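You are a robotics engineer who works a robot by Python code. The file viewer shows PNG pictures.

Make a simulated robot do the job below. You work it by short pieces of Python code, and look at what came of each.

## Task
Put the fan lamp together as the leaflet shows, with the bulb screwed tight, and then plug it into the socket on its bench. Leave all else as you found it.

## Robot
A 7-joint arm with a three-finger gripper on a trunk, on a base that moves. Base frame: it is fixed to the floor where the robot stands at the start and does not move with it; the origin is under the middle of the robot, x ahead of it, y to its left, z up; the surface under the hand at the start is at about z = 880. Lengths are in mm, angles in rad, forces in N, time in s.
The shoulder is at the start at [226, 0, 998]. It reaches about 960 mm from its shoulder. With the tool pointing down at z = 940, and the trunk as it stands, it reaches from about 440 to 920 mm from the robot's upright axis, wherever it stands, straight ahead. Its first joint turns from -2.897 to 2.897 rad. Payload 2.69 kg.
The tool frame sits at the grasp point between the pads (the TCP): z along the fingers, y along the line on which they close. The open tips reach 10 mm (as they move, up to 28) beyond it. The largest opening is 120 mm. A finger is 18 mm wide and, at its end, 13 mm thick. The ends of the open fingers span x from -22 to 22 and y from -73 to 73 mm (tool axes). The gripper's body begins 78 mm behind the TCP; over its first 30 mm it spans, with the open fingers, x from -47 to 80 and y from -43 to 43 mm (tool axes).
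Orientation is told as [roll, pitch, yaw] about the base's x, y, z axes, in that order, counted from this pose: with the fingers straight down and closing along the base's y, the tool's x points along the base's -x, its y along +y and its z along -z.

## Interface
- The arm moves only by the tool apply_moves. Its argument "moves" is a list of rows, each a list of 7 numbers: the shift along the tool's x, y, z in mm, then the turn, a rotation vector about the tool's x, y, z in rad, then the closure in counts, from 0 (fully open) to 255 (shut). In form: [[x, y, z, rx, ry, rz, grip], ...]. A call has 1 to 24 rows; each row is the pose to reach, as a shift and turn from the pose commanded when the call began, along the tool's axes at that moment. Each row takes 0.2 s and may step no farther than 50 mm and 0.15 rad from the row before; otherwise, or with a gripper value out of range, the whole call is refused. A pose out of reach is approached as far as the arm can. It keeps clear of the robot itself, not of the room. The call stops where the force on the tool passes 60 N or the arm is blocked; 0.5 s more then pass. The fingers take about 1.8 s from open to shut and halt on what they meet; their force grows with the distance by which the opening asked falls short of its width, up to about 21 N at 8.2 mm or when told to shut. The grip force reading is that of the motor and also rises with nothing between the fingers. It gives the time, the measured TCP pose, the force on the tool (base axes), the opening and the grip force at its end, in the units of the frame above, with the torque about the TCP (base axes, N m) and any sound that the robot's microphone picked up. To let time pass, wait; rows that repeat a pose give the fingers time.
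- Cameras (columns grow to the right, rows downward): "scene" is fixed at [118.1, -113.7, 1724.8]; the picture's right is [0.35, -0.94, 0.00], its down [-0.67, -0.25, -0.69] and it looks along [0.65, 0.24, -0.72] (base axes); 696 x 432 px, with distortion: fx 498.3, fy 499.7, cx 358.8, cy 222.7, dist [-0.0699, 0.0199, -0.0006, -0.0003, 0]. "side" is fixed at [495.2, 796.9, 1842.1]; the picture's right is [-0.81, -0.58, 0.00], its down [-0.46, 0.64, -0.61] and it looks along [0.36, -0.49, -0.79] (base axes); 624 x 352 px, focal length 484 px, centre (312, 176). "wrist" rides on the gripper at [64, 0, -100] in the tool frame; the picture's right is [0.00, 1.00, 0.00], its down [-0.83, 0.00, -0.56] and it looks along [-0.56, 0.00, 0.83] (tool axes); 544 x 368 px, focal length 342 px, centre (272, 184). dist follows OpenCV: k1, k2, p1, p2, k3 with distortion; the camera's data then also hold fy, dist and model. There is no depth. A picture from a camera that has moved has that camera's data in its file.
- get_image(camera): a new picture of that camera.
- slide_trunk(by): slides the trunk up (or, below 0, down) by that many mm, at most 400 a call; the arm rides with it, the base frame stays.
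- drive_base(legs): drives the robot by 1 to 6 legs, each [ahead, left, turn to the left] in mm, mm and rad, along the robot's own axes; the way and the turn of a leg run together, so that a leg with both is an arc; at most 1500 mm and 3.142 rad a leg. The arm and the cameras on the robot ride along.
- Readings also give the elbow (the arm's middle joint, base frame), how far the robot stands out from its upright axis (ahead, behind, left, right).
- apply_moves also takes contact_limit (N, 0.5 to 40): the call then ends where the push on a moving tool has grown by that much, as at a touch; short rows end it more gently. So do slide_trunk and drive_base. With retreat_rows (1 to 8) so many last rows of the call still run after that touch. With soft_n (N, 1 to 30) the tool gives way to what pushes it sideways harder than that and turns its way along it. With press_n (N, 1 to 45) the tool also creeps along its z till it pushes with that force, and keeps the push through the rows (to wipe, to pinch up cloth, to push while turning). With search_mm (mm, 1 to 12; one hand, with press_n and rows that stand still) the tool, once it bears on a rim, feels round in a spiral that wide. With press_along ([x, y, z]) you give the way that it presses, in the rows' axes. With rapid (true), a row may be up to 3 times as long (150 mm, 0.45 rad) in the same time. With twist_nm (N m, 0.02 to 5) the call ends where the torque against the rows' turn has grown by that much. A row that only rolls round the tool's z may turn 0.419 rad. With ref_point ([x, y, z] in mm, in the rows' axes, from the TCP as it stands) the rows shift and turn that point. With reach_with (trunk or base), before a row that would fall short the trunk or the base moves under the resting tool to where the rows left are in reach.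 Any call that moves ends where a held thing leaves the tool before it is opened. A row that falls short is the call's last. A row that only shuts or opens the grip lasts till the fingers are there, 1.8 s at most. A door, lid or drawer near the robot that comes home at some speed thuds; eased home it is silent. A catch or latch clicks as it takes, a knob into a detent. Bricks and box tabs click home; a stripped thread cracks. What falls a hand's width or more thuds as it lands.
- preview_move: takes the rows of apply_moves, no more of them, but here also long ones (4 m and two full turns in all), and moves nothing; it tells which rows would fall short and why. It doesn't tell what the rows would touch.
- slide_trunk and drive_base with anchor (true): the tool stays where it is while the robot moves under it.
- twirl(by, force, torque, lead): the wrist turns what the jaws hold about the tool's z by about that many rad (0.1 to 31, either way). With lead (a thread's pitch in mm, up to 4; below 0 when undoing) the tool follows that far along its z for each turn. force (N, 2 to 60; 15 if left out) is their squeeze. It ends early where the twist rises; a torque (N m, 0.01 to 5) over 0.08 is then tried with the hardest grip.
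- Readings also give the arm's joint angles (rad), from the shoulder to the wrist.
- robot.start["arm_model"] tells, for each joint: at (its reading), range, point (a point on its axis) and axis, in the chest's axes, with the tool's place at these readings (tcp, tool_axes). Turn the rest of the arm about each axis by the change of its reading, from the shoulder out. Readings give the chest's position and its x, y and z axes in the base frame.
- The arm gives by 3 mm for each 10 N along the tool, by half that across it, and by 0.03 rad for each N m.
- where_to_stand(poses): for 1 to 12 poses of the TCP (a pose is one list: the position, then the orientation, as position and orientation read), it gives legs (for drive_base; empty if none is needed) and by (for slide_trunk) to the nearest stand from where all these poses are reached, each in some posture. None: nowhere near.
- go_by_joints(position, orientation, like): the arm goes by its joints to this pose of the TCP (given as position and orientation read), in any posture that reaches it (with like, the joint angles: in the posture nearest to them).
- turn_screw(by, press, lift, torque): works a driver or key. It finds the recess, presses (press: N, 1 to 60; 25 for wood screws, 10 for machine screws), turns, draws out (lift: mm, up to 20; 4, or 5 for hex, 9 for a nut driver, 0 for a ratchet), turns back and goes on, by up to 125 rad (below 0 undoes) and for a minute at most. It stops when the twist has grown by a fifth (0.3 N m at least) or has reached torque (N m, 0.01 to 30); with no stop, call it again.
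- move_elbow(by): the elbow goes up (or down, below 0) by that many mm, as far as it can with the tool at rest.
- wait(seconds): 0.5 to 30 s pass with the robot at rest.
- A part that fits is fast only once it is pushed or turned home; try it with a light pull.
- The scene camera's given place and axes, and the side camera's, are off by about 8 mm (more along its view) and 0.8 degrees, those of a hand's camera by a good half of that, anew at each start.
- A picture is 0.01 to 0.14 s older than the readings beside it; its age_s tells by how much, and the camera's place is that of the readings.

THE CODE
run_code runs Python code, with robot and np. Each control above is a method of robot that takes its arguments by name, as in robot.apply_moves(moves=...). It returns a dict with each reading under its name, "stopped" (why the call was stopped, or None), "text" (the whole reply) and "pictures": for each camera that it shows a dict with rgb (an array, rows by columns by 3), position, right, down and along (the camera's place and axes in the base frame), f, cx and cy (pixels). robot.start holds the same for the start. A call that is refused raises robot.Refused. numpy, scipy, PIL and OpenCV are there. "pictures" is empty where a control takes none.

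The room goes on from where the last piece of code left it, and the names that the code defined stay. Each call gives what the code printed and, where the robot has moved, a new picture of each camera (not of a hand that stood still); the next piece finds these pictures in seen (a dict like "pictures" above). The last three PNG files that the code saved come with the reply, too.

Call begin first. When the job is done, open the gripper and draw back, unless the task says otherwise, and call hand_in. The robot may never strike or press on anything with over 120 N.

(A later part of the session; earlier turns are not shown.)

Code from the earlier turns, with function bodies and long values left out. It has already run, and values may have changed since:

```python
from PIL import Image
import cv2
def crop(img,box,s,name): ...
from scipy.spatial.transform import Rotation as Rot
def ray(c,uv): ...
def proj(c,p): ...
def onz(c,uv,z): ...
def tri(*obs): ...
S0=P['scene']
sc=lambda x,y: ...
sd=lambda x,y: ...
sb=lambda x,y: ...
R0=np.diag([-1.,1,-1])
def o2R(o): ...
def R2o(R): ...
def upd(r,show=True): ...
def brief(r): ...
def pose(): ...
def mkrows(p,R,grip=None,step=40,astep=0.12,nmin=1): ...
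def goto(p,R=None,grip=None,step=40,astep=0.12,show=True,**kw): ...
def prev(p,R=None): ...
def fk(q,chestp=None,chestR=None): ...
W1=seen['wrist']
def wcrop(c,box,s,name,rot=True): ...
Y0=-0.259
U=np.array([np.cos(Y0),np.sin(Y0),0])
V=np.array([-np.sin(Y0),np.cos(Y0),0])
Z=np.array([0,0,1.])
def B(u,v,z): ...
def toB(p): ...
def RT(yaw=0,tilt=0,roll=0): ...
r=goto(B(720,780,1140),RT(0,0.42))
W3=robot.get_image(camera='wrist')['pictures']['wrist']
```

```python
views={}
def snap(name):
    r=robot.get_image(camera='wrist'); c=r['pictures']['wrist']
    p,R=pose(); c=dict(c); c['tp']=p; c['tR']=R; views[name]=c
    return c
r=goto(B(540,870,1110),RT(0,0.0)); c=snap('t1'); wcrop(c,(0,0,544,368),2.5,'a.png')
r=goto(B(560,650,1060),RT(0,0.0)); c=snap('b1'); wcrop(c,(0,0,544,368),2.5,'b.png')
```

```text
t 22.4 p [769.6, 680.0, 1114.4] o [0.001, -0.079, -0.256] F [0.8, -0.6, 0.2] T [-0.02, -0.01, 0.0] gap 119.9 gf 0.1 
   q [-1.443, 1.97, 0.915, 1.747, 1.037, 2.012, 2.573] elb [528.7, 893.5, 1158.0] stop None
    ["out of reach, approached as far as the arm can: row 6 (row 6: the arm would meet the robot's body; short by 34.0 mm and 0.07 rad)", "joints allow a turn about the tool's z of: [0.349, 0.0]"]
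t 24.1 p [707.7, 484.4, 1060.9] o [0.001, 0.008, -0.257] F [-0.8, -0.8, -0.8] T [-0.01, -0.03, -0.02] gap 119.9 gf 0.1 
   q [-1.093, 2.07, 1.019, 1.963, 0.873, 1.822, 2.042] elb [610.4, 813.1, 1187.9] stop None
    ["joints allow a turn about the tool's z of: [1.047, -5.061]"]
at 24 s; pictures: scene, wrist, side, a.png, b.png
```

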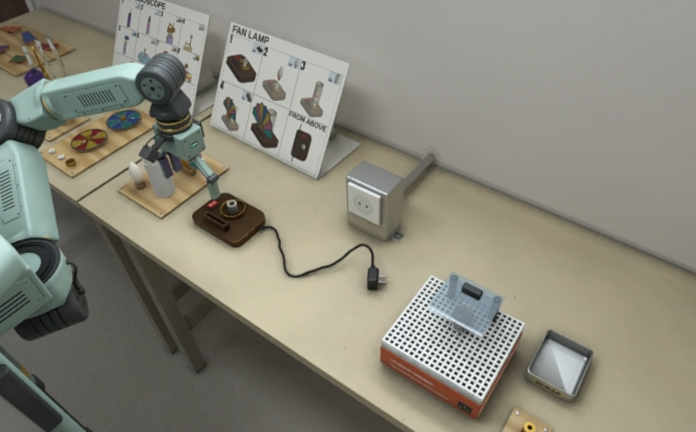

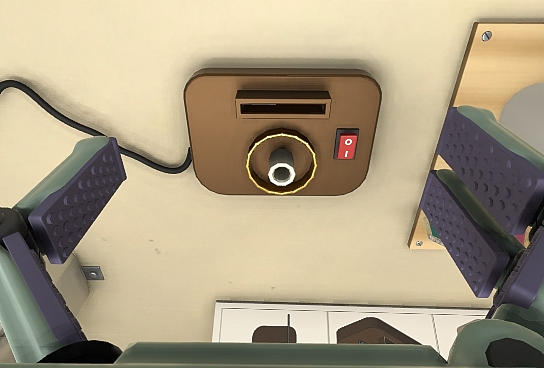

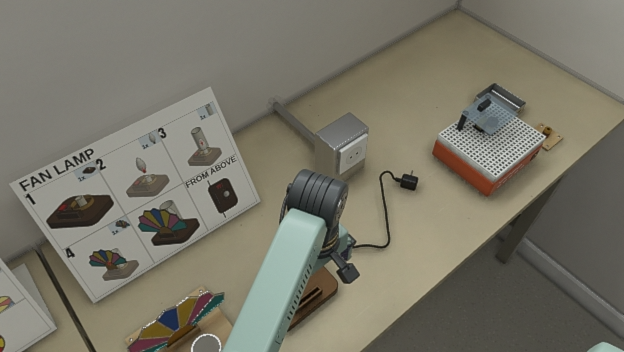

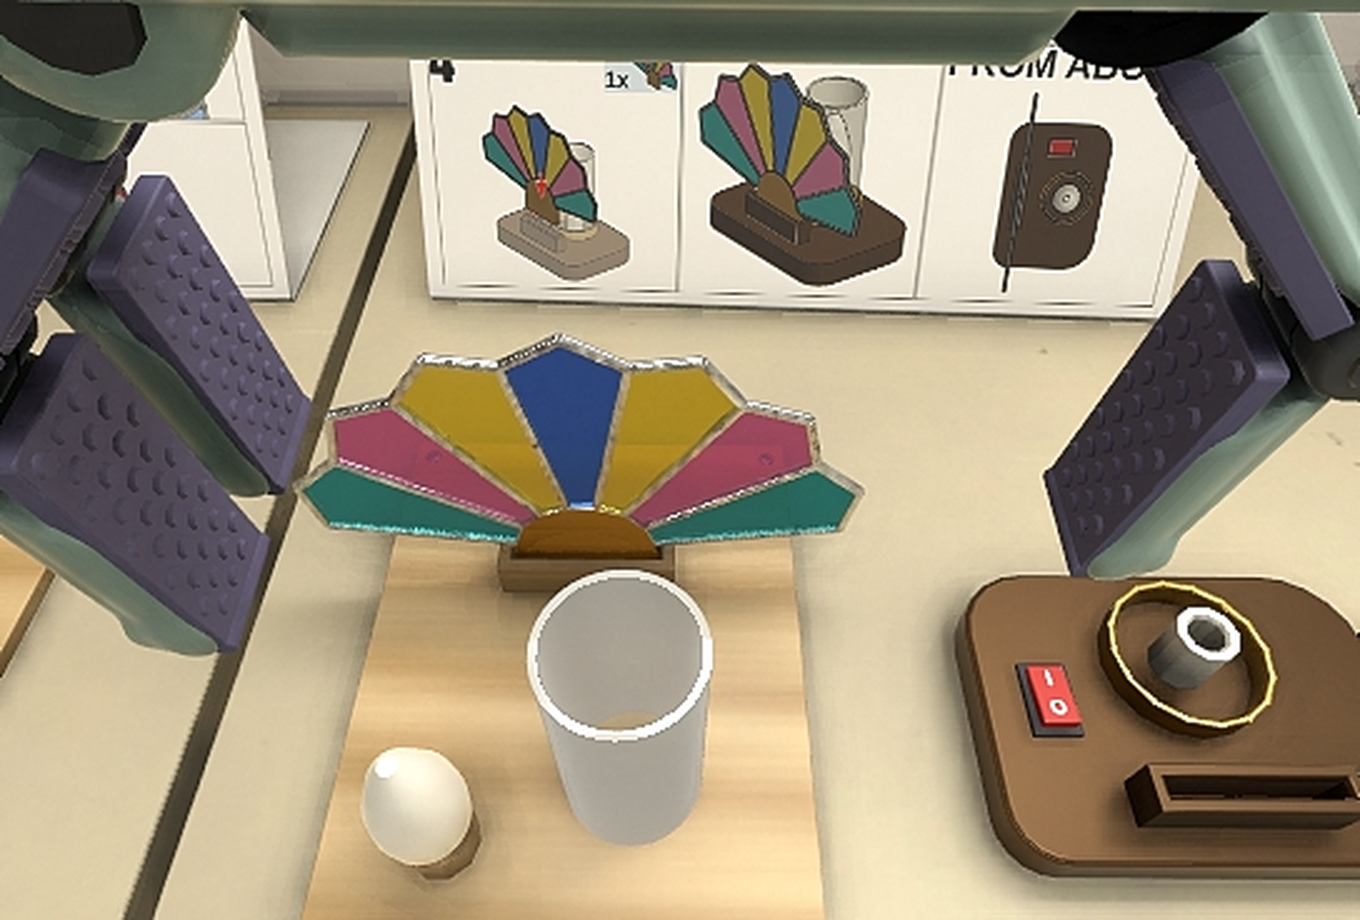

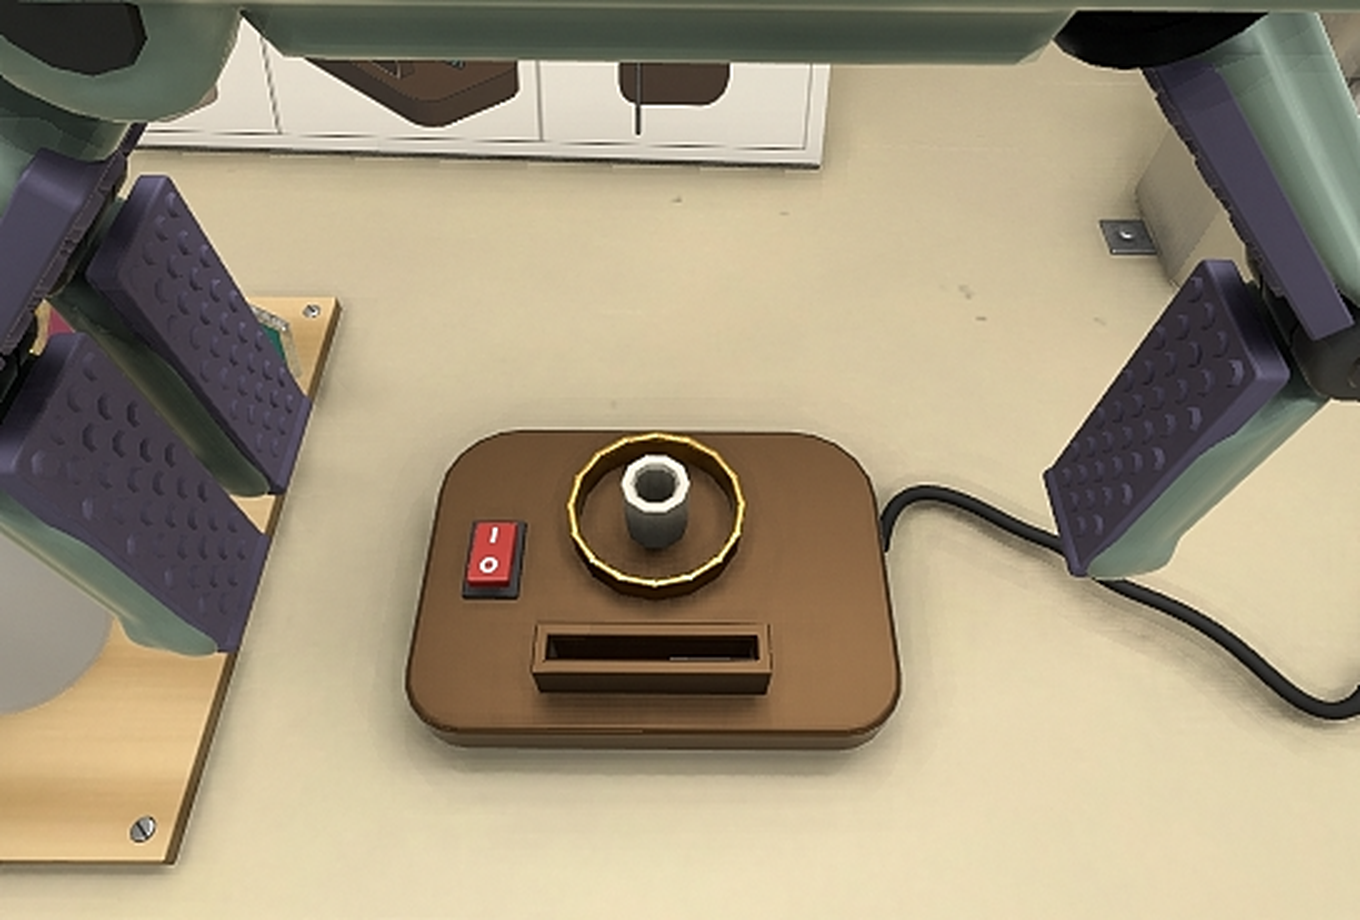

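```python
r=goto(B(600,650,1120),RT(0,0.0))
r=upd(robot.drive_base(legs=[[-10,200,0]],contact_limit=15)); print(r['robot x, y, heading'],r['stands out'],r['chest position'])
for n,p,R in [('bulb',B(589,926,945),RT()),('bulb90',B(589,926,945),RT(1.57)),('bulbup',B(589,926,1080),RT()),('holder',B(651,649,950),RT()),('holderup',B(651,649,1130),RT()),('chim',B(614,857,1130),RT()),('fan',B(698,882,1100),RT(1.57)),('slot',B(600,650,1000),RT(1.57)),('slotup',B(600,650,1130),RT(1.57))]:
    print(n,end=': '); prev(p,R)
```

```text
t 24.9 p [748.7, 474.6, 1120.9] o [0.004, 0.003, -0.256] F [0.3, 0.0, -0.2] T [0.0, 0.04, -0.03] gap 119.9 gf 0.0 
   q [-0.983, 2.14, 1.037, 1.696, 0.888, 1.941, 2.142] elb [625.2, 778.0, 1206.2] stop None
    ["joints allow a turn about the tool's z of: [0.873, -5.061]"]
t 29.2 p [786.6, 670.2, 1120.5] o [0.003, 0.0, -0.256] F [0.5, 0.6, -0.7] T [-0.04, -0.04, -0.01] gap 119.9 gf 0.1 
   q [-0.984, 2.14, 1.035, 1.7, 0.89, 1.939, 2.142] elb [663.1, 972.5, 1208.3] stop None
[204.3, 856.6, -0.252] [663.0, 306.0, 306.0, 306.0] [326.1, 824.6, 997.9]
bulb: every row is in reach
bulb90: every row is in reach
bulbup: every row is in reach
holder: every row is in reach
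holderup: every row is in reach
chim: every row is in reach
fan: every row is in reach
slot: every row is in reach
slotup: every row is in reach
at 29 s; pictures: scene, wrist, side
```

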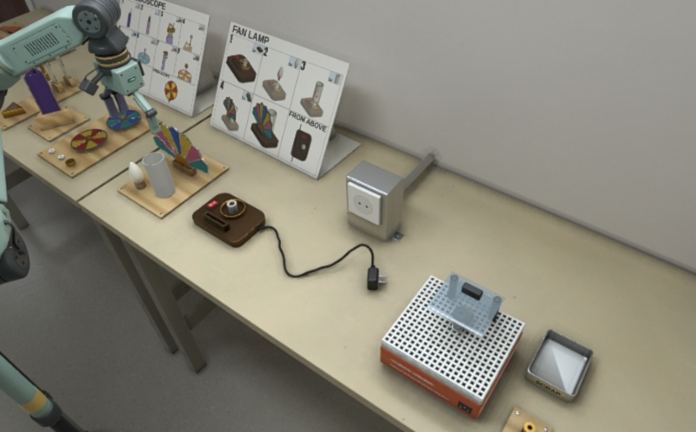

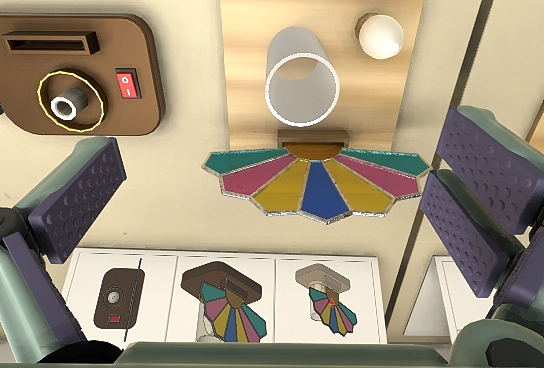

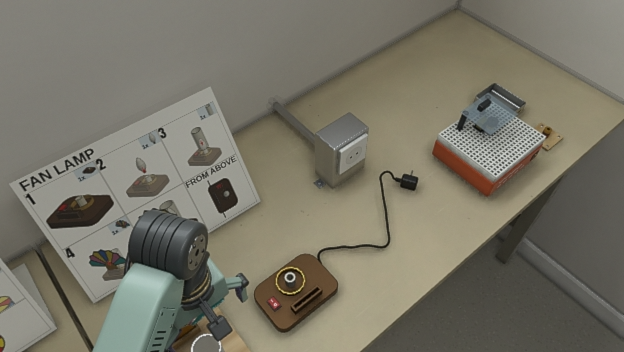

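```python
snap('s0')
def viewpose(u,v,z,yaw,back): 
    return B(u-back*np.cos(yaw),v-back*np.sin(yaw),z),RT(yaw)
for n,a in [('b2',(640,650,1040,0,70)),('b3',(640,650,1040,0.8,70)),('b4',(640,650,1040,1.57,70)),('b5',(640,650,1040,2.4,60)),('b6',(640,650,1040,3.1,50))]:
    p,R=viewpose(*a)
    if n=='b2': goto(p+[0,0,70],R,show=False)
    r=goto(p,R); snap(n)
    if r['stopped']: break
def sheet(names,name,s=1.25,cols=2):
    ims=[Image.fromarray(views[n]['rgb']).resize((int(544*s),int(368*s)),Image.LANCZOS) for n in names]
    rows=(len(ims)+cols-1)//cols
    o=Image.new('RGB',(ims[0].width*cols,ims[0].height*rows))
    for i,im in enumerate(ims): o.paste(im,((i%cols)*im.width,(i//cols)*im.height))
    o.save(name)
sheet(['b2','b3','b4','b5'],'a.png')
```

```text
t 31.8 p [717.7, 481.9, 1039.8] o [-0.006, 0.0, -0.263] F [0.7, 0.1, -0.2] T [-0.01, -0.01, 0.01] gap 119.9 gf 0.1 
   q [-0.457, 2.047, 1.204, 1.759, 1.018, 1.794, 1.698] elb [733.1, 829.2, 1174.0] stop None
    ["joints allow a turn about the tool's z of: [1.396, -4.712]"]
t 33.6 p [725.1, 427.2, 1038.7] o [-0.004, 0.005, 0.544] F [1.1, 0.2, -0.1] T [0.0, 0.01, 0.02] gap 119.9 gf 0.1 
   q [-0.283, 2.046, 1.279, 1.595, 1.072, 1.815, 0.899] elb [738.7, 776.0, 1168.1] stop None
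    ["joints allow a turn about the tool's z of: [2.094, -3.84]"]
t 35.5 p [768.0, 397.5, 1040.3] o [-0.002, -0.005, 1.312] F [0.0, 0.7, -0.3] T [0.0, 0.0, 0.0] gap 119.9 gf 0.1 
   q [-0.18, 2.072, 1.4, 1.384, 1.098, 1.812, 0.274] elb [731.2, 744.2, 1178.0] stop None
    ["joints allow a turn about the tool's z of: [2.793, -3.316]"]
t 37.3 p [818.5, 414.4, 1039.8] o [0.003, -0.002, 2.14] F [-0.3, 0.5, -0.2] T [-0.01, 0.01, -0.03] gap 119.9 gf 0.1 
   q [-0.213, 2.079, 1.457, 1.29, 1.1, 1.803, -0.412] elb [733.3, 749.6, 1177.5] stop None
    ["joints allow a turn about the tool's z of: [3.491, -2.618]"]
t 39.0 p [832.1, 449.0, 1039.6] o [0.003, 0.006, 2.843] F [-0.6, 0.0, 0.7] T [0.0, 0.05, 0.01] gap 119.9 gf 0.1 
   q [-0.311, 2.054, 1.396, 1.349, 1.122, 1.822, -1.093] elb [739.8, 784.0, 1168.0] stop None
    ["joints allow a turn about the tool's z of: [4.014, -1.92]"]
at 39 s; pictures: scene, wrist, side, a.png
```

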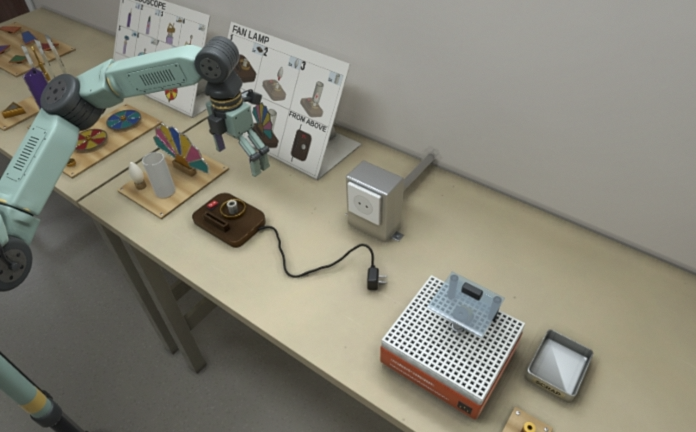

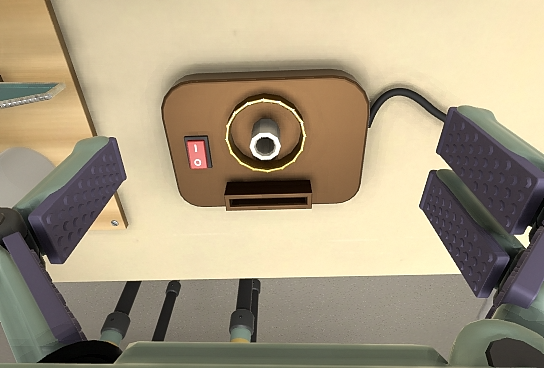

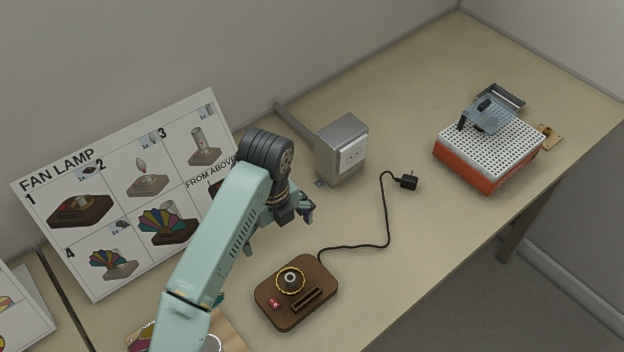

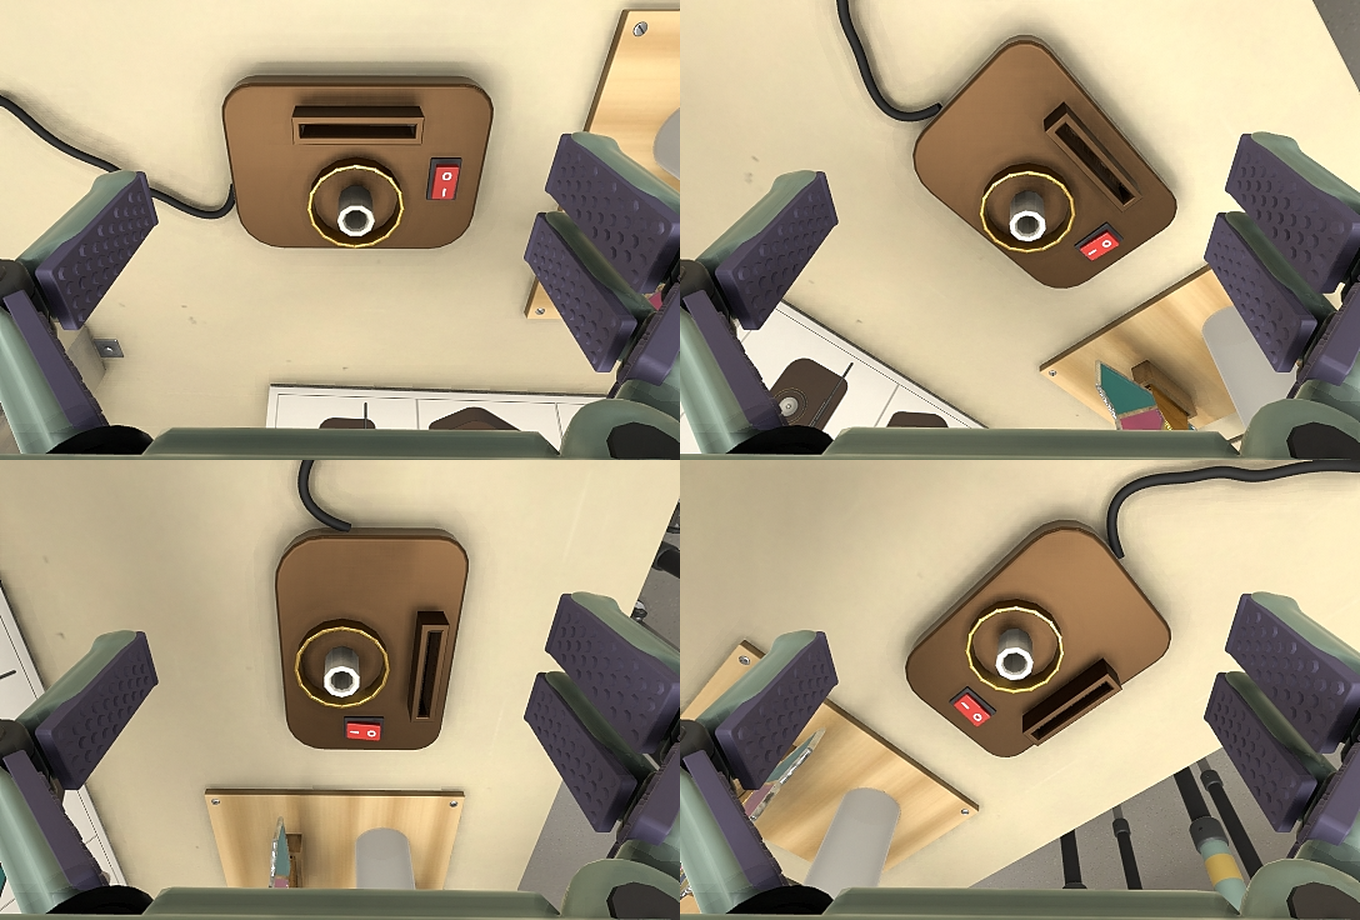

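```python
rt=lambda x,y:(544-x/2.5,368-y/2.5)
for n,a,b in [('chimtop',rt(620,655),(302,91)),('fantop',rt(562,335),(333,225)),('bulbtip',rt(385,768),(390,47))]:
    p,e=tri((views['t1'],a),(views['s0'],b)); print(n,toB(p),e)
for n,a,b in [('chimtop',sc(214,594),(302,91)),('fantop',sc(305,462),(333,225)),('bulbtip',sc(124,610),(390,47))]:
    p,e=tri((S0,a),(views['s0'],b)); print(n,toB(p),e)
c=views['b2']; p,R=c['tp'],c['tR']
for n in ['b2','b3','b4','b5','b6']:
    c=views[n]; p,R=c['tp'],c['tR']
    print(R.T@(c['position']-p), R.T@c['right']*100,R.T@c['along']*100)
```

```text
chimtop [604.03 871.49 982.4 ] [0.3, 0.3]
fantop [ 686.05  892.74 1030.3 ] [2.8, 2.8]
bulbtip [577.93 936.32 963.18] [1.4, 1.4]
chimtop [614.37 871.46 971.45] [6.5, 6.5]
fantop [725.49 905.89 990.61] [3.1, 3.1]
bulbtip [587.21 937.85 947.98] [6.4, 6.4]
[ 64.54  -0.89 -99.2 ] [  0.39 100.     0.12] [-55.44   0.12  83.22]
[ 65.    -0.18 -98.98] [  0.54 100.    -0.39] [-55.76   0.62  83.01]
[ 65.42  -0.89 -99.03] [  0.49 100.01   0.04] [-55.68   0.25  83.06]
[ 64.33   0.75 -98.93] [  0.22 100.    -0.01] [-55.5    0.14  83.18]
[ 63.38   0.65 -99.62] [  0.37 100.    -0.02] [-55.82   0.22  82.96]
at 39 s; pictures: none, as the robot has not moved
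```

```python
r=robot.get_image(camera='wrist'); print(r['text']); c=r['pictures']['wrist']; print(c['position'],views['b6']['position'],c['along']*100,views['b6']['along']*100)
r=robot.wait(seconds=0.5); brief(r)
p,R=pose()
goto(p+[0,0,50],R,show=False)
for n,a in [('t2',(630,900,1085,2.4,50)),('t3',(630,900,1085,1.57,70)),('t4',(630,900,1085,0.7,70)),('t5',(630,900,1085,0,70))]:
    p,R=viewpose(*a)
    r=goto(p,R); upd(robot.wait(seconds=0.5)); snap(n)
    if r['stopped']: break
sheet(['t2','t3','t4','t5'],'a.png')
```

```text
taken
[ 892.   430.2 1139.6] [ 892.   430.2 1139.6] [-53.01  15.83 -83.29] [-53.01  15.83 -83.29]
t 39.5 p [832.2, 448.9, 1039.3] o [0.001, 0.004, 2.841] F [-0.6, -0.1, 0.0] T [-0.01, 0.0, 0.0] gap 119.9 gf 0.1 
   q [-0.311, 2.054, 1.396, 1.349, 1.122, 1.822, -1.089] elb [738.0, 781.0, 1170.4] stop None
    ['mean force: [-0.37, -0.06, -0.4]']
t 42.0 p [864.6, 668.0, 1086.6] o [-0.001, 0.005, 2.137] F [-0.4, -0.2, 0.5] T [0.02, 0.02, 0.02] gap 119.9 gf 0.0 
   q [-0.834, 1.972, 1.093, 1.557, 1.134, 2.011, -0.168] elb [708.9, 950.7, 1152.5] stop None
    ["joints allow a turn about the tool's z of: [3.142, -2.793]"]
t 42.5 p [864.8, 667.8, 1086.6] o [-0.003, -0.001, 2.14] F [-0.4, -0.1, -0.3] T [-0.02, 0.01, -0.01] gap 119.9 gf 0.1 
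   q [-0.831, 1.972, 1.096, 1.555, 1.134, 2.012, -0.171] elb [712.5, 951.1, 1152.0] stop None
    ['mean force: [0.19, 0.18, 0.36]']
t 44.3 p [820.5, 641.7, 1083.8] o [-0.003, -0.002, 1.313] F [0.6, 0.2, 0.2] T [-0.02, -0.02, -0.01] gap 119.9 gf 0.0 
   q [-0.805, 1.957, 1.038, 1.672, 1.089, 2.016, 0.494] elb [713.8, 945.1, 1151.6] stop None
    ["joints allow a turn about the tool's z of: [2.443, -3.491]"]
t 44.8 p [820.7, 641.6, 1083.6] o [-0.001, 0.0, 1.315] F [-0.2, 1.0, -0.8] T [0.03, -0.02, -0.01] gap 119.9 gf 0.1 
   q [-0.805, 1.957, 1.038, 1.67, 1.089, 2.016, 0.492] elb [713.8, 945.1, 1151.6] stop None
    ['mean force: [-0.52, -0.34, 0.19]']
t 46.7 p [776.3, 678.7, 1085.1] o [0.004, -0.007, 0.436] F [0.2, -0.1, 0.1] T [-0.02, 0.0, 0.03] gap 119.9 gf 0.2 
   q [-0.942, 1.95, 0.949, 1.834, 0.995, 2.014, 1.309] elb [692.4, 984.6, 1148.9] stop None
    ["joints allow a turn about the tool's z of: [1.571, -4.363]"]
t 47.2 p [776.7, 678.5, 1084.9] o [0.005, -0.005, 0.439] F [0.4, 0.0, -0.6] T [-0.01, 0.0, 0.0] gap 119.9 gf 0.0 
   q [-0.942, 1.951, 0.951, 1.833, 0.993, 2.016, 1.307] elb [689.2, 983.5, 1153.9] stop None
    ['mean force: [0.02, 0.32, -0.05]']
t 48.8 p [772.0, 726.7, 1083.3] o [-0.011, -0.002, -0.264] F [0.0, 0.1, -0.7] T [-0.02, -0.01, -0.01] gap 119.9 gf 0.0 
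   q [-1.098, 1.932, 0.916, 1.887, 0.962, 2.007, 2.098] elb [663.4, 1027.9, 1146.7] stop None
    ["joints allow a turn about the tool's z of: [0.873, -0.698]"]
t 49.3 p [772.0, 726.5, 1083.5] o [-0.009, -0.002, -0.259] F [-0.9, 0.1, -0.4] T [0.01, -0.02, 0.02] gap 119.9 gf 0.0 
   q [-1.096, 1.934, 0.916, 1.887, 0.962, 2.009, 2.096] elb [660.5, 1026.8, 1149.5] stop None
    ['mean force: [0.04, 0.15, 0.07]']
at 49 s; pictures: scene, wrist, side, a.png
```

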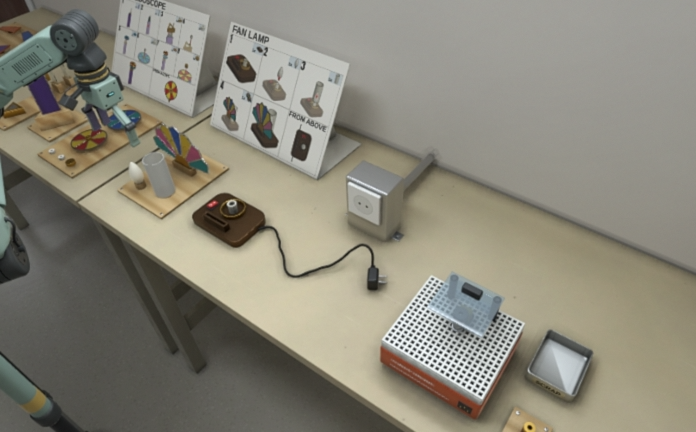

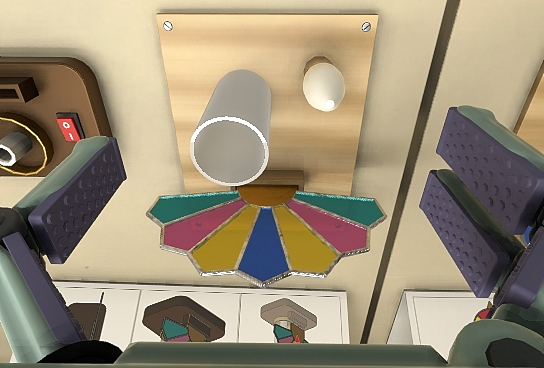

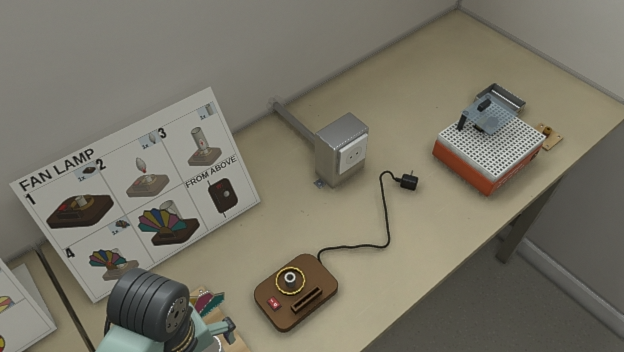

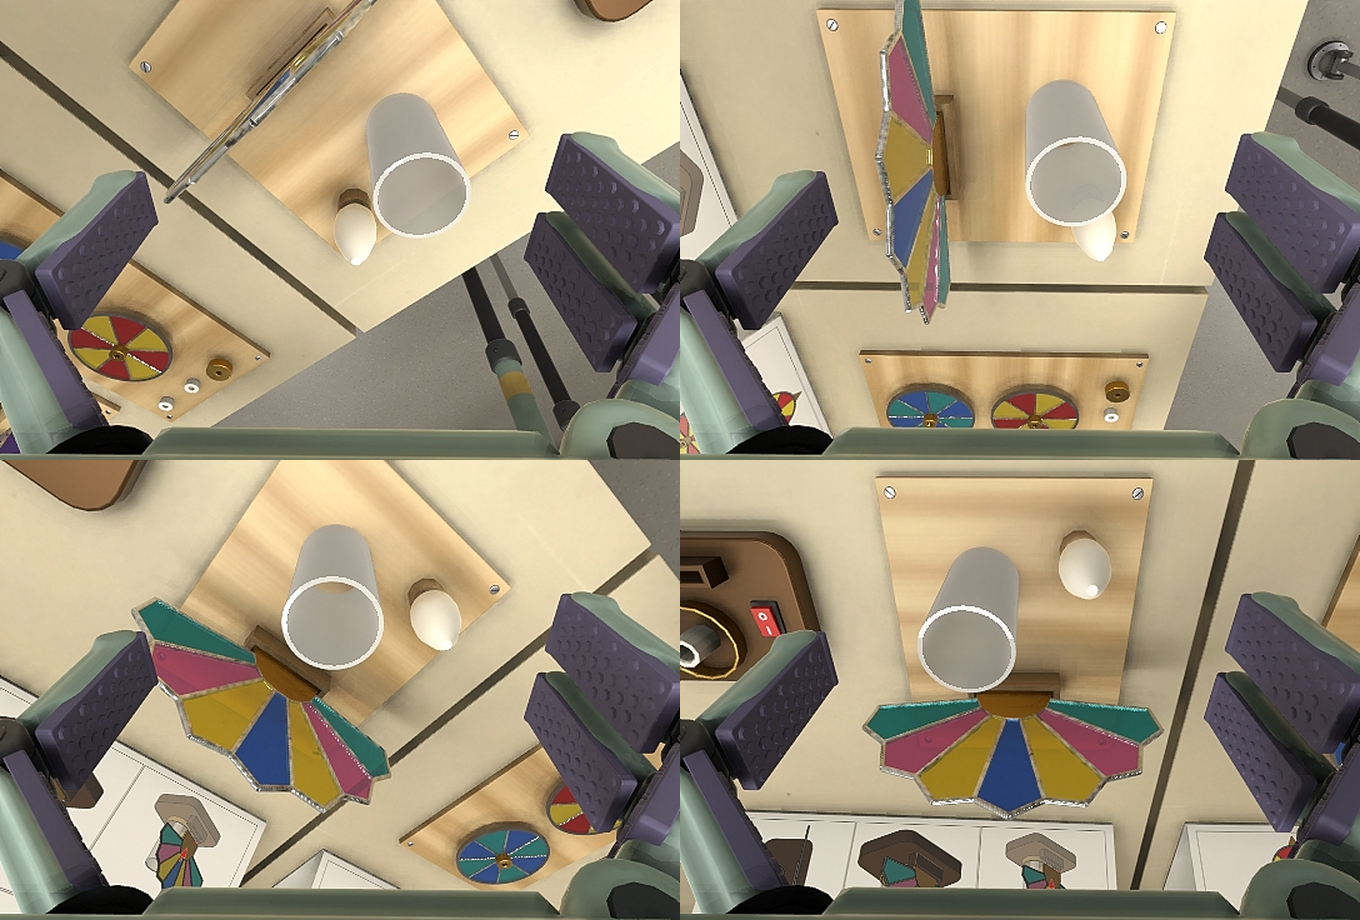

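```python
def sh(x,y): return np.array([((x%680)+0.5)/1.25-0.5,((y%460)+0.5)/1.25-0.5])
obs={('b2','H'):sh(355.5,219.5),('b2','O'):sh(446,176.5),('b2','FR'):sh(640,29),('b2','BR'):sh(540,311),
('b3','H'):sh(1026,224),('b3','O'):sh(1106.5,244),('b3','BR'):sh(1052,372),
('b4','H'):sh(341.5,682),('b4','O'):sh(372,733),('b4','BR'):sh(216,802),('b4','FR'):sh(454,803),
('b5','H'):sh(1014,662),('b5','O'):sh(978,717),('b5','BR'):sh(744,660),('b5','FR'):sh(964,811),
('b6','H'):np.array([265,146.]),('b6','O'):np.array([197.5,163]),('b6','FR'):np.array([115,223.]),
('t2','BL'):sh(146,67),('t2','FR'):sh(514,135),
('t3','BR'):sh(833,25),('t3','FR'):sh(1160,27),('t3','BL'):sh(877,232),('t3','FL'):sh(1125,234),
('t4','FL'):sh(494,590),('t5','FR'):sh(889,493),('t5','FL'):sh(1137,494),('t5','O'):sh(763,617),('s0','H'):np.array([63.,108]),('s0','O'):np.array([125.5,81.])}
def refine(img,uv,kind):
    im=img.astype(float); uv=np.array(uv,float)
    yy,xx=np.mgrid[:im.shape[0],:im.shape[1]]
    for it in range(3):
        if kind=='H':
            m=((xx-uv[0])**2+(yy-uv[1])**2<17**2)&(im.min(2)>215)
            pts=np.c_[xx[m],yy[m]].astype(np.float32)
            h=cv2.convexHull(pts); M=cv2.moments(h); uv=np.array([M['m10']/M['m00'],M['m01']/M['m00']])
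        elif kind=='O':
            m=((xx-uv[0])**2+(yy-uv[1])**2<5**2); w=np.clip(im[...,1]-110,0,None)*m
            uv=np.array([(w*xx).sum(),(w*yy).sum()])/w.sum()
        else:
            m=((xx-uv[0])**2+(yy-uv[1])**2<7**2); s=(im[...,0]-im[...,2])/(im[...,0]+20); bg=np.median(s[((xx-uv[0])**2+(yy-uv[1])**2<9**2)&~m])
            w=np.clip(bg*0.75-s,0,bg*0.4)*m
            uv=np.array([(w*xx).sum(),(w*yy).sum()])/w.sum()
    return uv
obs2={k:refine(views[k[0]]['rgb'],v,k[1]) for k,v in obs.items()}
from PIL import ImageDraw
def patches(items,name,half=18,s=5,cols=7):
    n=len(items);w=2*half*s;o=Image.new('RGB',(cols*w,((n+cols-1)//cols)*w))
    for i,(lab,img,uv) in enumerate(items):
        x0,y0=int(round(uv[0]))-half,int(round(uv[1]))-half
        im=Image.fromarray(img).crop((x0,y0,x0+2*half,y0+2*half)).resize((w,w),Image.BICUBIC)
        d=ImageDraw.Draw(im);cx,cy=(uv[0]-x0+.5)*s,(uv[1]-y0+.5)*s
        d.line((cx-6,cy,cx+6,cy),fill=(0,255,0));d.line((cx,cy-6,cx,cy+6),fill=(0,255,0));d.text((2,2),lab,fill=(0,0,255))
        o.paste(im,((i%cols)*w,(i//cols)*w))
    o.save(name)
patches([(k[0]+k[1],views[k[0]]['rgb'],v) for k,v in obs2.items()],'a.png')
```

```text
at 49 s; pictures: a.png
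```

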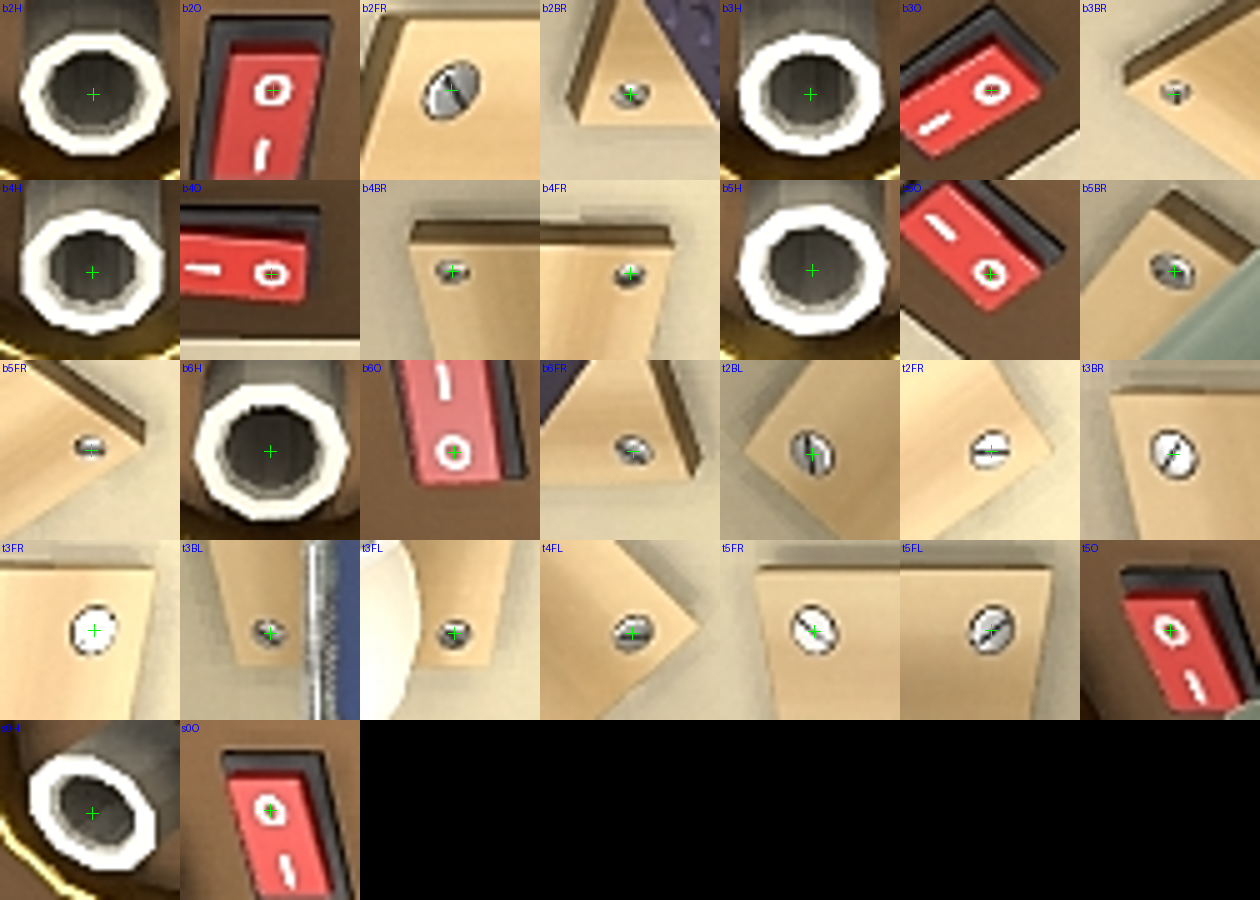

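```python
from scipy.optimize import least_squares
def camR(c): 
    M=np.c_[c['right'],c['down'],c['along']]; u,s,vt=np.linalg.svd(M); return u@vt
def corr(c,x,y=None):
    Rc=camR(c); d=dict(c)
    pos=c['position']+Rc@x[:3]; R2=Rc@Rot.from_rotvec(x[3:6]).as_matrix()
    if y is not None:
        pos=pos+y[:3]; R2=Rot.from_rotvec(y[3:6]).as_matrix()@R2
    d['position']=pos; d['right'],d['down'],d['along']=R2[:,0],R2[:,1],R2[:,2]
    return d
def bundle(obs,x0=None,sig=0.35):
    vn=sorted({k[0] for k in obs});pn=sorted({k[1] for k in obs})
    p0=[tri(*[(views[k[0]],v) for k,v in obs.items() if k[1]==n])[0] for n in pn]
    def unpack(z): return z[:6],z[6:6+6*len(vn)].reshape(-1,6),z[6+6*len(vn):].reshape(-1,3)
    def res(z):
        x,ys,ps=unpack(z); cs={n:corr(views[n],x,ys[i]) for i,n in enumerate(vn)}
        e=[(proj(cs[k[0]],ps[pn.index(k[1])])-v)/sig for k,v in obs.items()]
        return np.r_[np.ravel(e),x[:3]/4,x[3:]/0.008,(ys/np.array([.3,.3,.3,.002,.002,.002])).ravel()]
    z0=np.r_[np.zeros(6+6*len(vn)),np.ravel(p0)]
    s=least_squares(res,z0,x_scale='jac'); x,ys,ps=unpack(s.x)
    C=np.linalg.inv(s.jac.T@s.jac); sd_=np.sqrt(np.diag(C))
    print('rms px',np.sqrt(np.mean(s.fun[:2*len(obs)]**2))*sig,'mount',x[:3],x[3:]*1000,'sd',sd_[:3],sd_[3:6]*1000)
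    for i,n in enumerate(pn): print(n,toB(ps[i]),sd_[6+6*len(vn):].reshape(-1,3)[i])
    print('view corr rms',np.sqrt((ys**2).mean(0))*[1,1,1,1000,1000,1000])
    return x,{n:corr(views[n],x,ys[i]) for i,n in enumerate(vn)},dict(zip(pn,ps))
XM,CV,PT=bundle(obs2)
```

```text
rms px 0.12911528562566402 mount [-0.8  -1.14 -1.11] [ 0.99 -4.12 -7.08] sd [0.48 2.29 3.32] [1.95 1.76 1.88]
BL [751.92 970.35 881.79] [1.02 1.29 4.69]
BR [753.43 809.63 880.33] [0.49 0.48 4.08]
FL [540.62 971.1  879.19] [0.61 0.67 4.19]
FR [541.07 808.83 880.71] [0.39 0.38 4.05]
H [641.96 654.98 920.45] [0.31 0.31 4.03]
O [620.14 710.24 902.9 ] [0.3  0.3  4.04]
view corr rms [0.1  0.08 0.09 1.14 0.97 0.68]
at 49 s; pictures: none, as the robot has not moved
```

```python
def cv(name):
    return CV[name] if name in CV else corr(views[name],XM)
def onzN(c,uv,z):
    uv=np.array(uv,float); d=c['along']+np.outer((uv[:,0]-c['cx'])/c['f'],c['right'])+np.outer((uv[:,1]-c['cy'])/c['f'],c['down'])
    return c['position']+d*((z-c['position'][2])/d[:,2])[:,None]
BM=np.c_[U,V,Z]
def ringpts(name,cen,r0,r1,cond):
    c=cv(name); im=c['rgb'].astype(int); yy,xx=np.mgrid[:368,:544]
    uv=np.c_[xx.ravel(),yy.ravel()]; q=onzN(c,uv,cen[2])@BM
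    rr=np.hypot(q[:,0]-cen[0],q[:,1]-cen[1])
    m=(rr>r0)&(rr<r1)&cond(im).ravel()
    return uv[m]
def fitcircle(d,cen,r):
    def res(x):
        return np.concatenate([np.hypot(*((onzN(cv(n),uv,x[2])@BM)[:,:2]-x[:2]).T)-x[3] for n,uv in d.items()])
    s=least_squares(res,[*cen,r],loss='soft_l1'); print('circle',s.x,'spread',np.percentile(s.fun,[3,50,97]),{n:len(u) for n,u in d.items()}); return s.x
def whiteRim(im): return (im.min(2)>235)&(im[...,0]-im[...,2]<14)
cen=np.array([604,871.5,982])
for it in range(2):
    d={n:ringpts(n,cen,18 if it==0 else 21,33 if it==0 else 29,whiteRim) for n in ['t2','t3','t4','t5','s0']}
    x=fitcircle(d,cen,25); cen=x[:3]
CH=x
d={n:ringpts(n,toB(PT['H']),5,13,whiteRim) for n in ['b2','b3','b4','b5','b6']}; fitcircle(d,toB(PT['H']),9)
gold=lambda im:(im[...,0]>200)&(im[...,1]>170)&(im[...,0]-im[...,2]>70)
cen=np.array([642,655,907.])
for it in range(2):
    d={n:ringpts(n,cen,24,34,gold) for n in ['b2','b3','b4','b5','b6']}; x=fitcircle(d,cen,29); cen=x[:3]
RG=x
items=[]
for n in ['t2','t3','t4','t5','s0']:
    items.append((n,views[n]['rgb'],proj(cv(n),B(578,936,925))))
patches(items,'a.png',half=45,s=5,cols=3)
print([ (i[0],i[2]) for i in items])
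```

```text
circle [601.72 867.93 984.97  24.64] spread [-1.53 -0.01  1.38] {'t2': 112, 't3': 175, 't4': 187, 't5': 342, 's0': 296}
circle [601.72 867.93 984.97  24.64] spread [-1.53 -0.01  1.38] {'t2': 112, 't3': 175, 't4': 187, 't5': 342, 's0': 296}
circle [641.83 655.   920.82   9.45] spread [-1.47  0.05  1.27] {'b2': 118, 'b3': 234, 'b4': 214, 'b5': 264, 'b6': 146}
circle [641.85 654.94 906.2   28.93] spread [-0.92  0.02  1.07] {'b2': 241, 'b3': 266, 'b4': 144, 'b5': 241, 'b6': 150}
circle [641.85 654.94 906.2   28.93] spread [-0.92  0.02  1.07] {'b2': 241, 'b3': 266, 'b4': 144, 'b5': 241, 'b6': 150}
[('t2', array([281.8 , 185.78])), ('t3', array([329.23, 183.24])), ('t4', array([348.46, 129.65])), ('t5', array([324.98,  89.31])), ('s0', array([381.18,  39.47]))]
at 49 s; pictures: a.png
```

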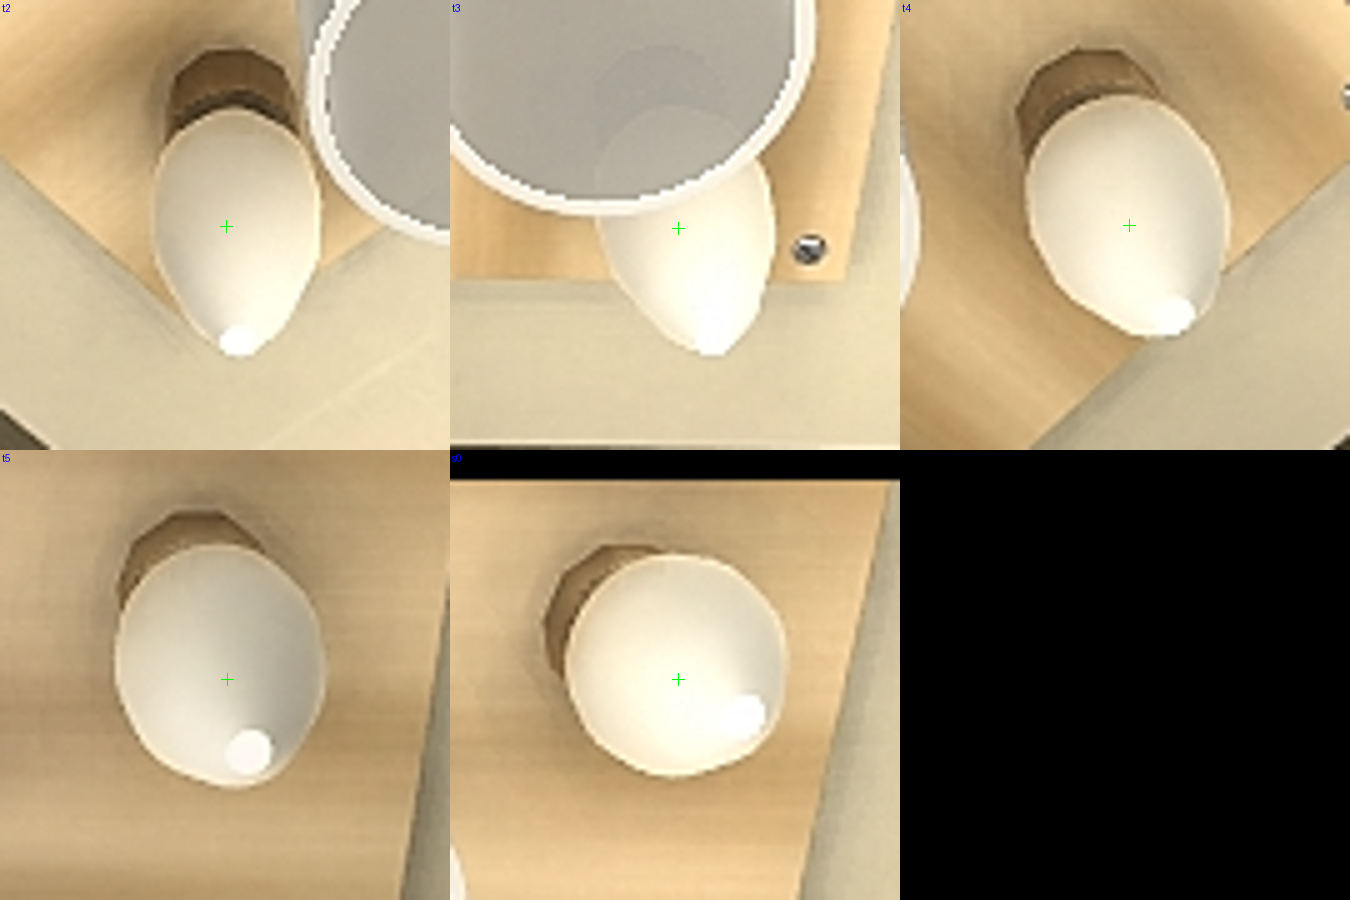

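```python
def pp(i,X,Y,half=45,s=5): 
    uv=items[i][2]; return np.array([round(uv[0])-half+X/s-.5,round(uv[1])-half+Y/s-.5])
o=[(cv('t2'),pp(0,237,341)),(cv('t3'),pp(1,262,340)),(cv('t4'),pp(2,274,315)),(cv('t5'),pp(3,249,302)),(cv('s0'),pp(4,294,267))]
BT,e=tri(*o); print(toB(BT),e)
for z in (915,920,925):
    print(z,[toB(onz(cv(n),pp(i,*xy),z))[:2] for i,n,xy in [(0,'t2',(237,215)),(2,'t4',(228,210)),(3,'t5',(220,213)),(4,'s0',(227,214))]])
prev(B(530,980,1000),RT(-0.6,0.4)); prev(B(520,936,1000),RT(0,0.4))
```

```text
[576.85 935.49 958.8 ] [0.2, 0.1, 0.1, 0.5, 0.9]
915 [array([573.48, 937.14]), array([578.19, 938.43]), array([578.71, 936.04]), array([577.38, 938.28])]
920 [array([576.04, 935.04]), array([577.23, 936.05]), array([577.12, 935.34]), array([576.49, 936.8 ])]
925 [array([578.61, 932.93]), array([576.27, 933.67]), array([575.53, 934.64]), array([575.61, 935.32])]
every row is in reach
every row is in reach
at 49 s; pictures: scene, wrist, side
```

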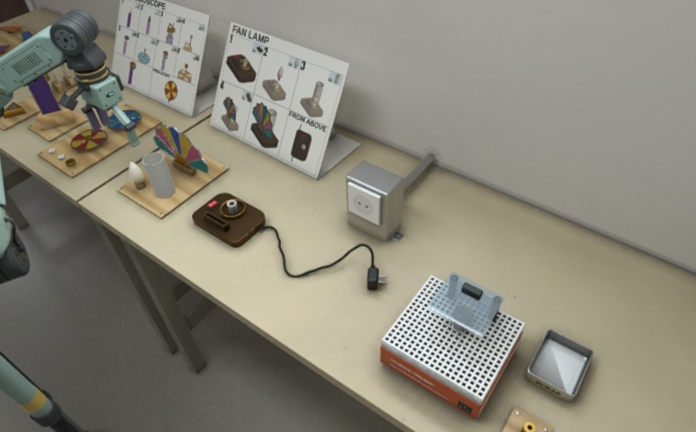

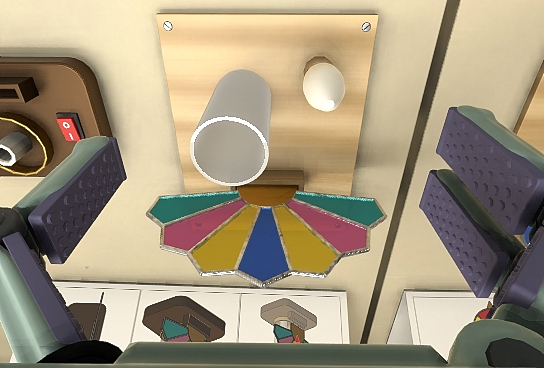

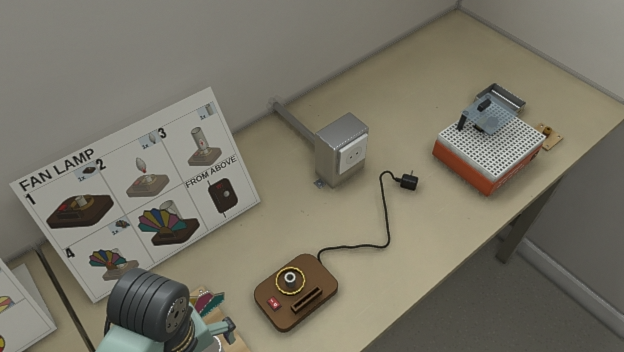

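```python
r=goto(B(515,925,1060),RT(0,0.3))
r=goto(B(500,915,960),RT(0,0.3)); upd(robot.wait(seconds=0.5)); c=snap('t6'); wcrop(c,(0,0,544,368),2.5,'a.png')
```

```text
t 50.4 p [736.5, 762.7, 1060.0] o [0.001, -0.301, -0.262] F [0.7, 0.0, 0.6] T [0.01, -0.01, -0.03] gap 119.9 gf 0.0 
   q [-1.419, 1.892, 0.754, 2.231, 1.04, 1.785, 2.124] elb [573.9, 1094.8, 1135.8] stop None
    ["joints allow a turn about the tool's z of: [0.873, -0.349]"]
t 51.6 p [713.5, 758.2, 961.6] o [0.002, -0.295, -0.26] F [0.6, -0.9, -0.3] T [0.01, -0.01, -0.01] gap 119.9 gf 0.0 
   q [-1.468, 1.77, 0.902, 2.498, 1.176, 1.656, 2.018] elb [570.2, 1115.1, 1094.2] stop None
    ["joints allow a turn about the tool's z of: [1.047, -1.047]"]
t 52.1 p [713.4, 758.0, 961.4] o [0.002, -0.295, -0.26] F [-0.1, -0.7, 0.5] T [0.02, 0.01, 0.03] gap 119.9 gf 0.1 
   q [-1.466, 1.772, 0.902, 2.498, 1.176, 1.656, 2.018] elb [570.2, 1115.1, 1094.2] stop None
    ['mean force: [-0.09, 0.17, 0.01]']
at 52 s; pictures: scene, wrist, side, a.png
```

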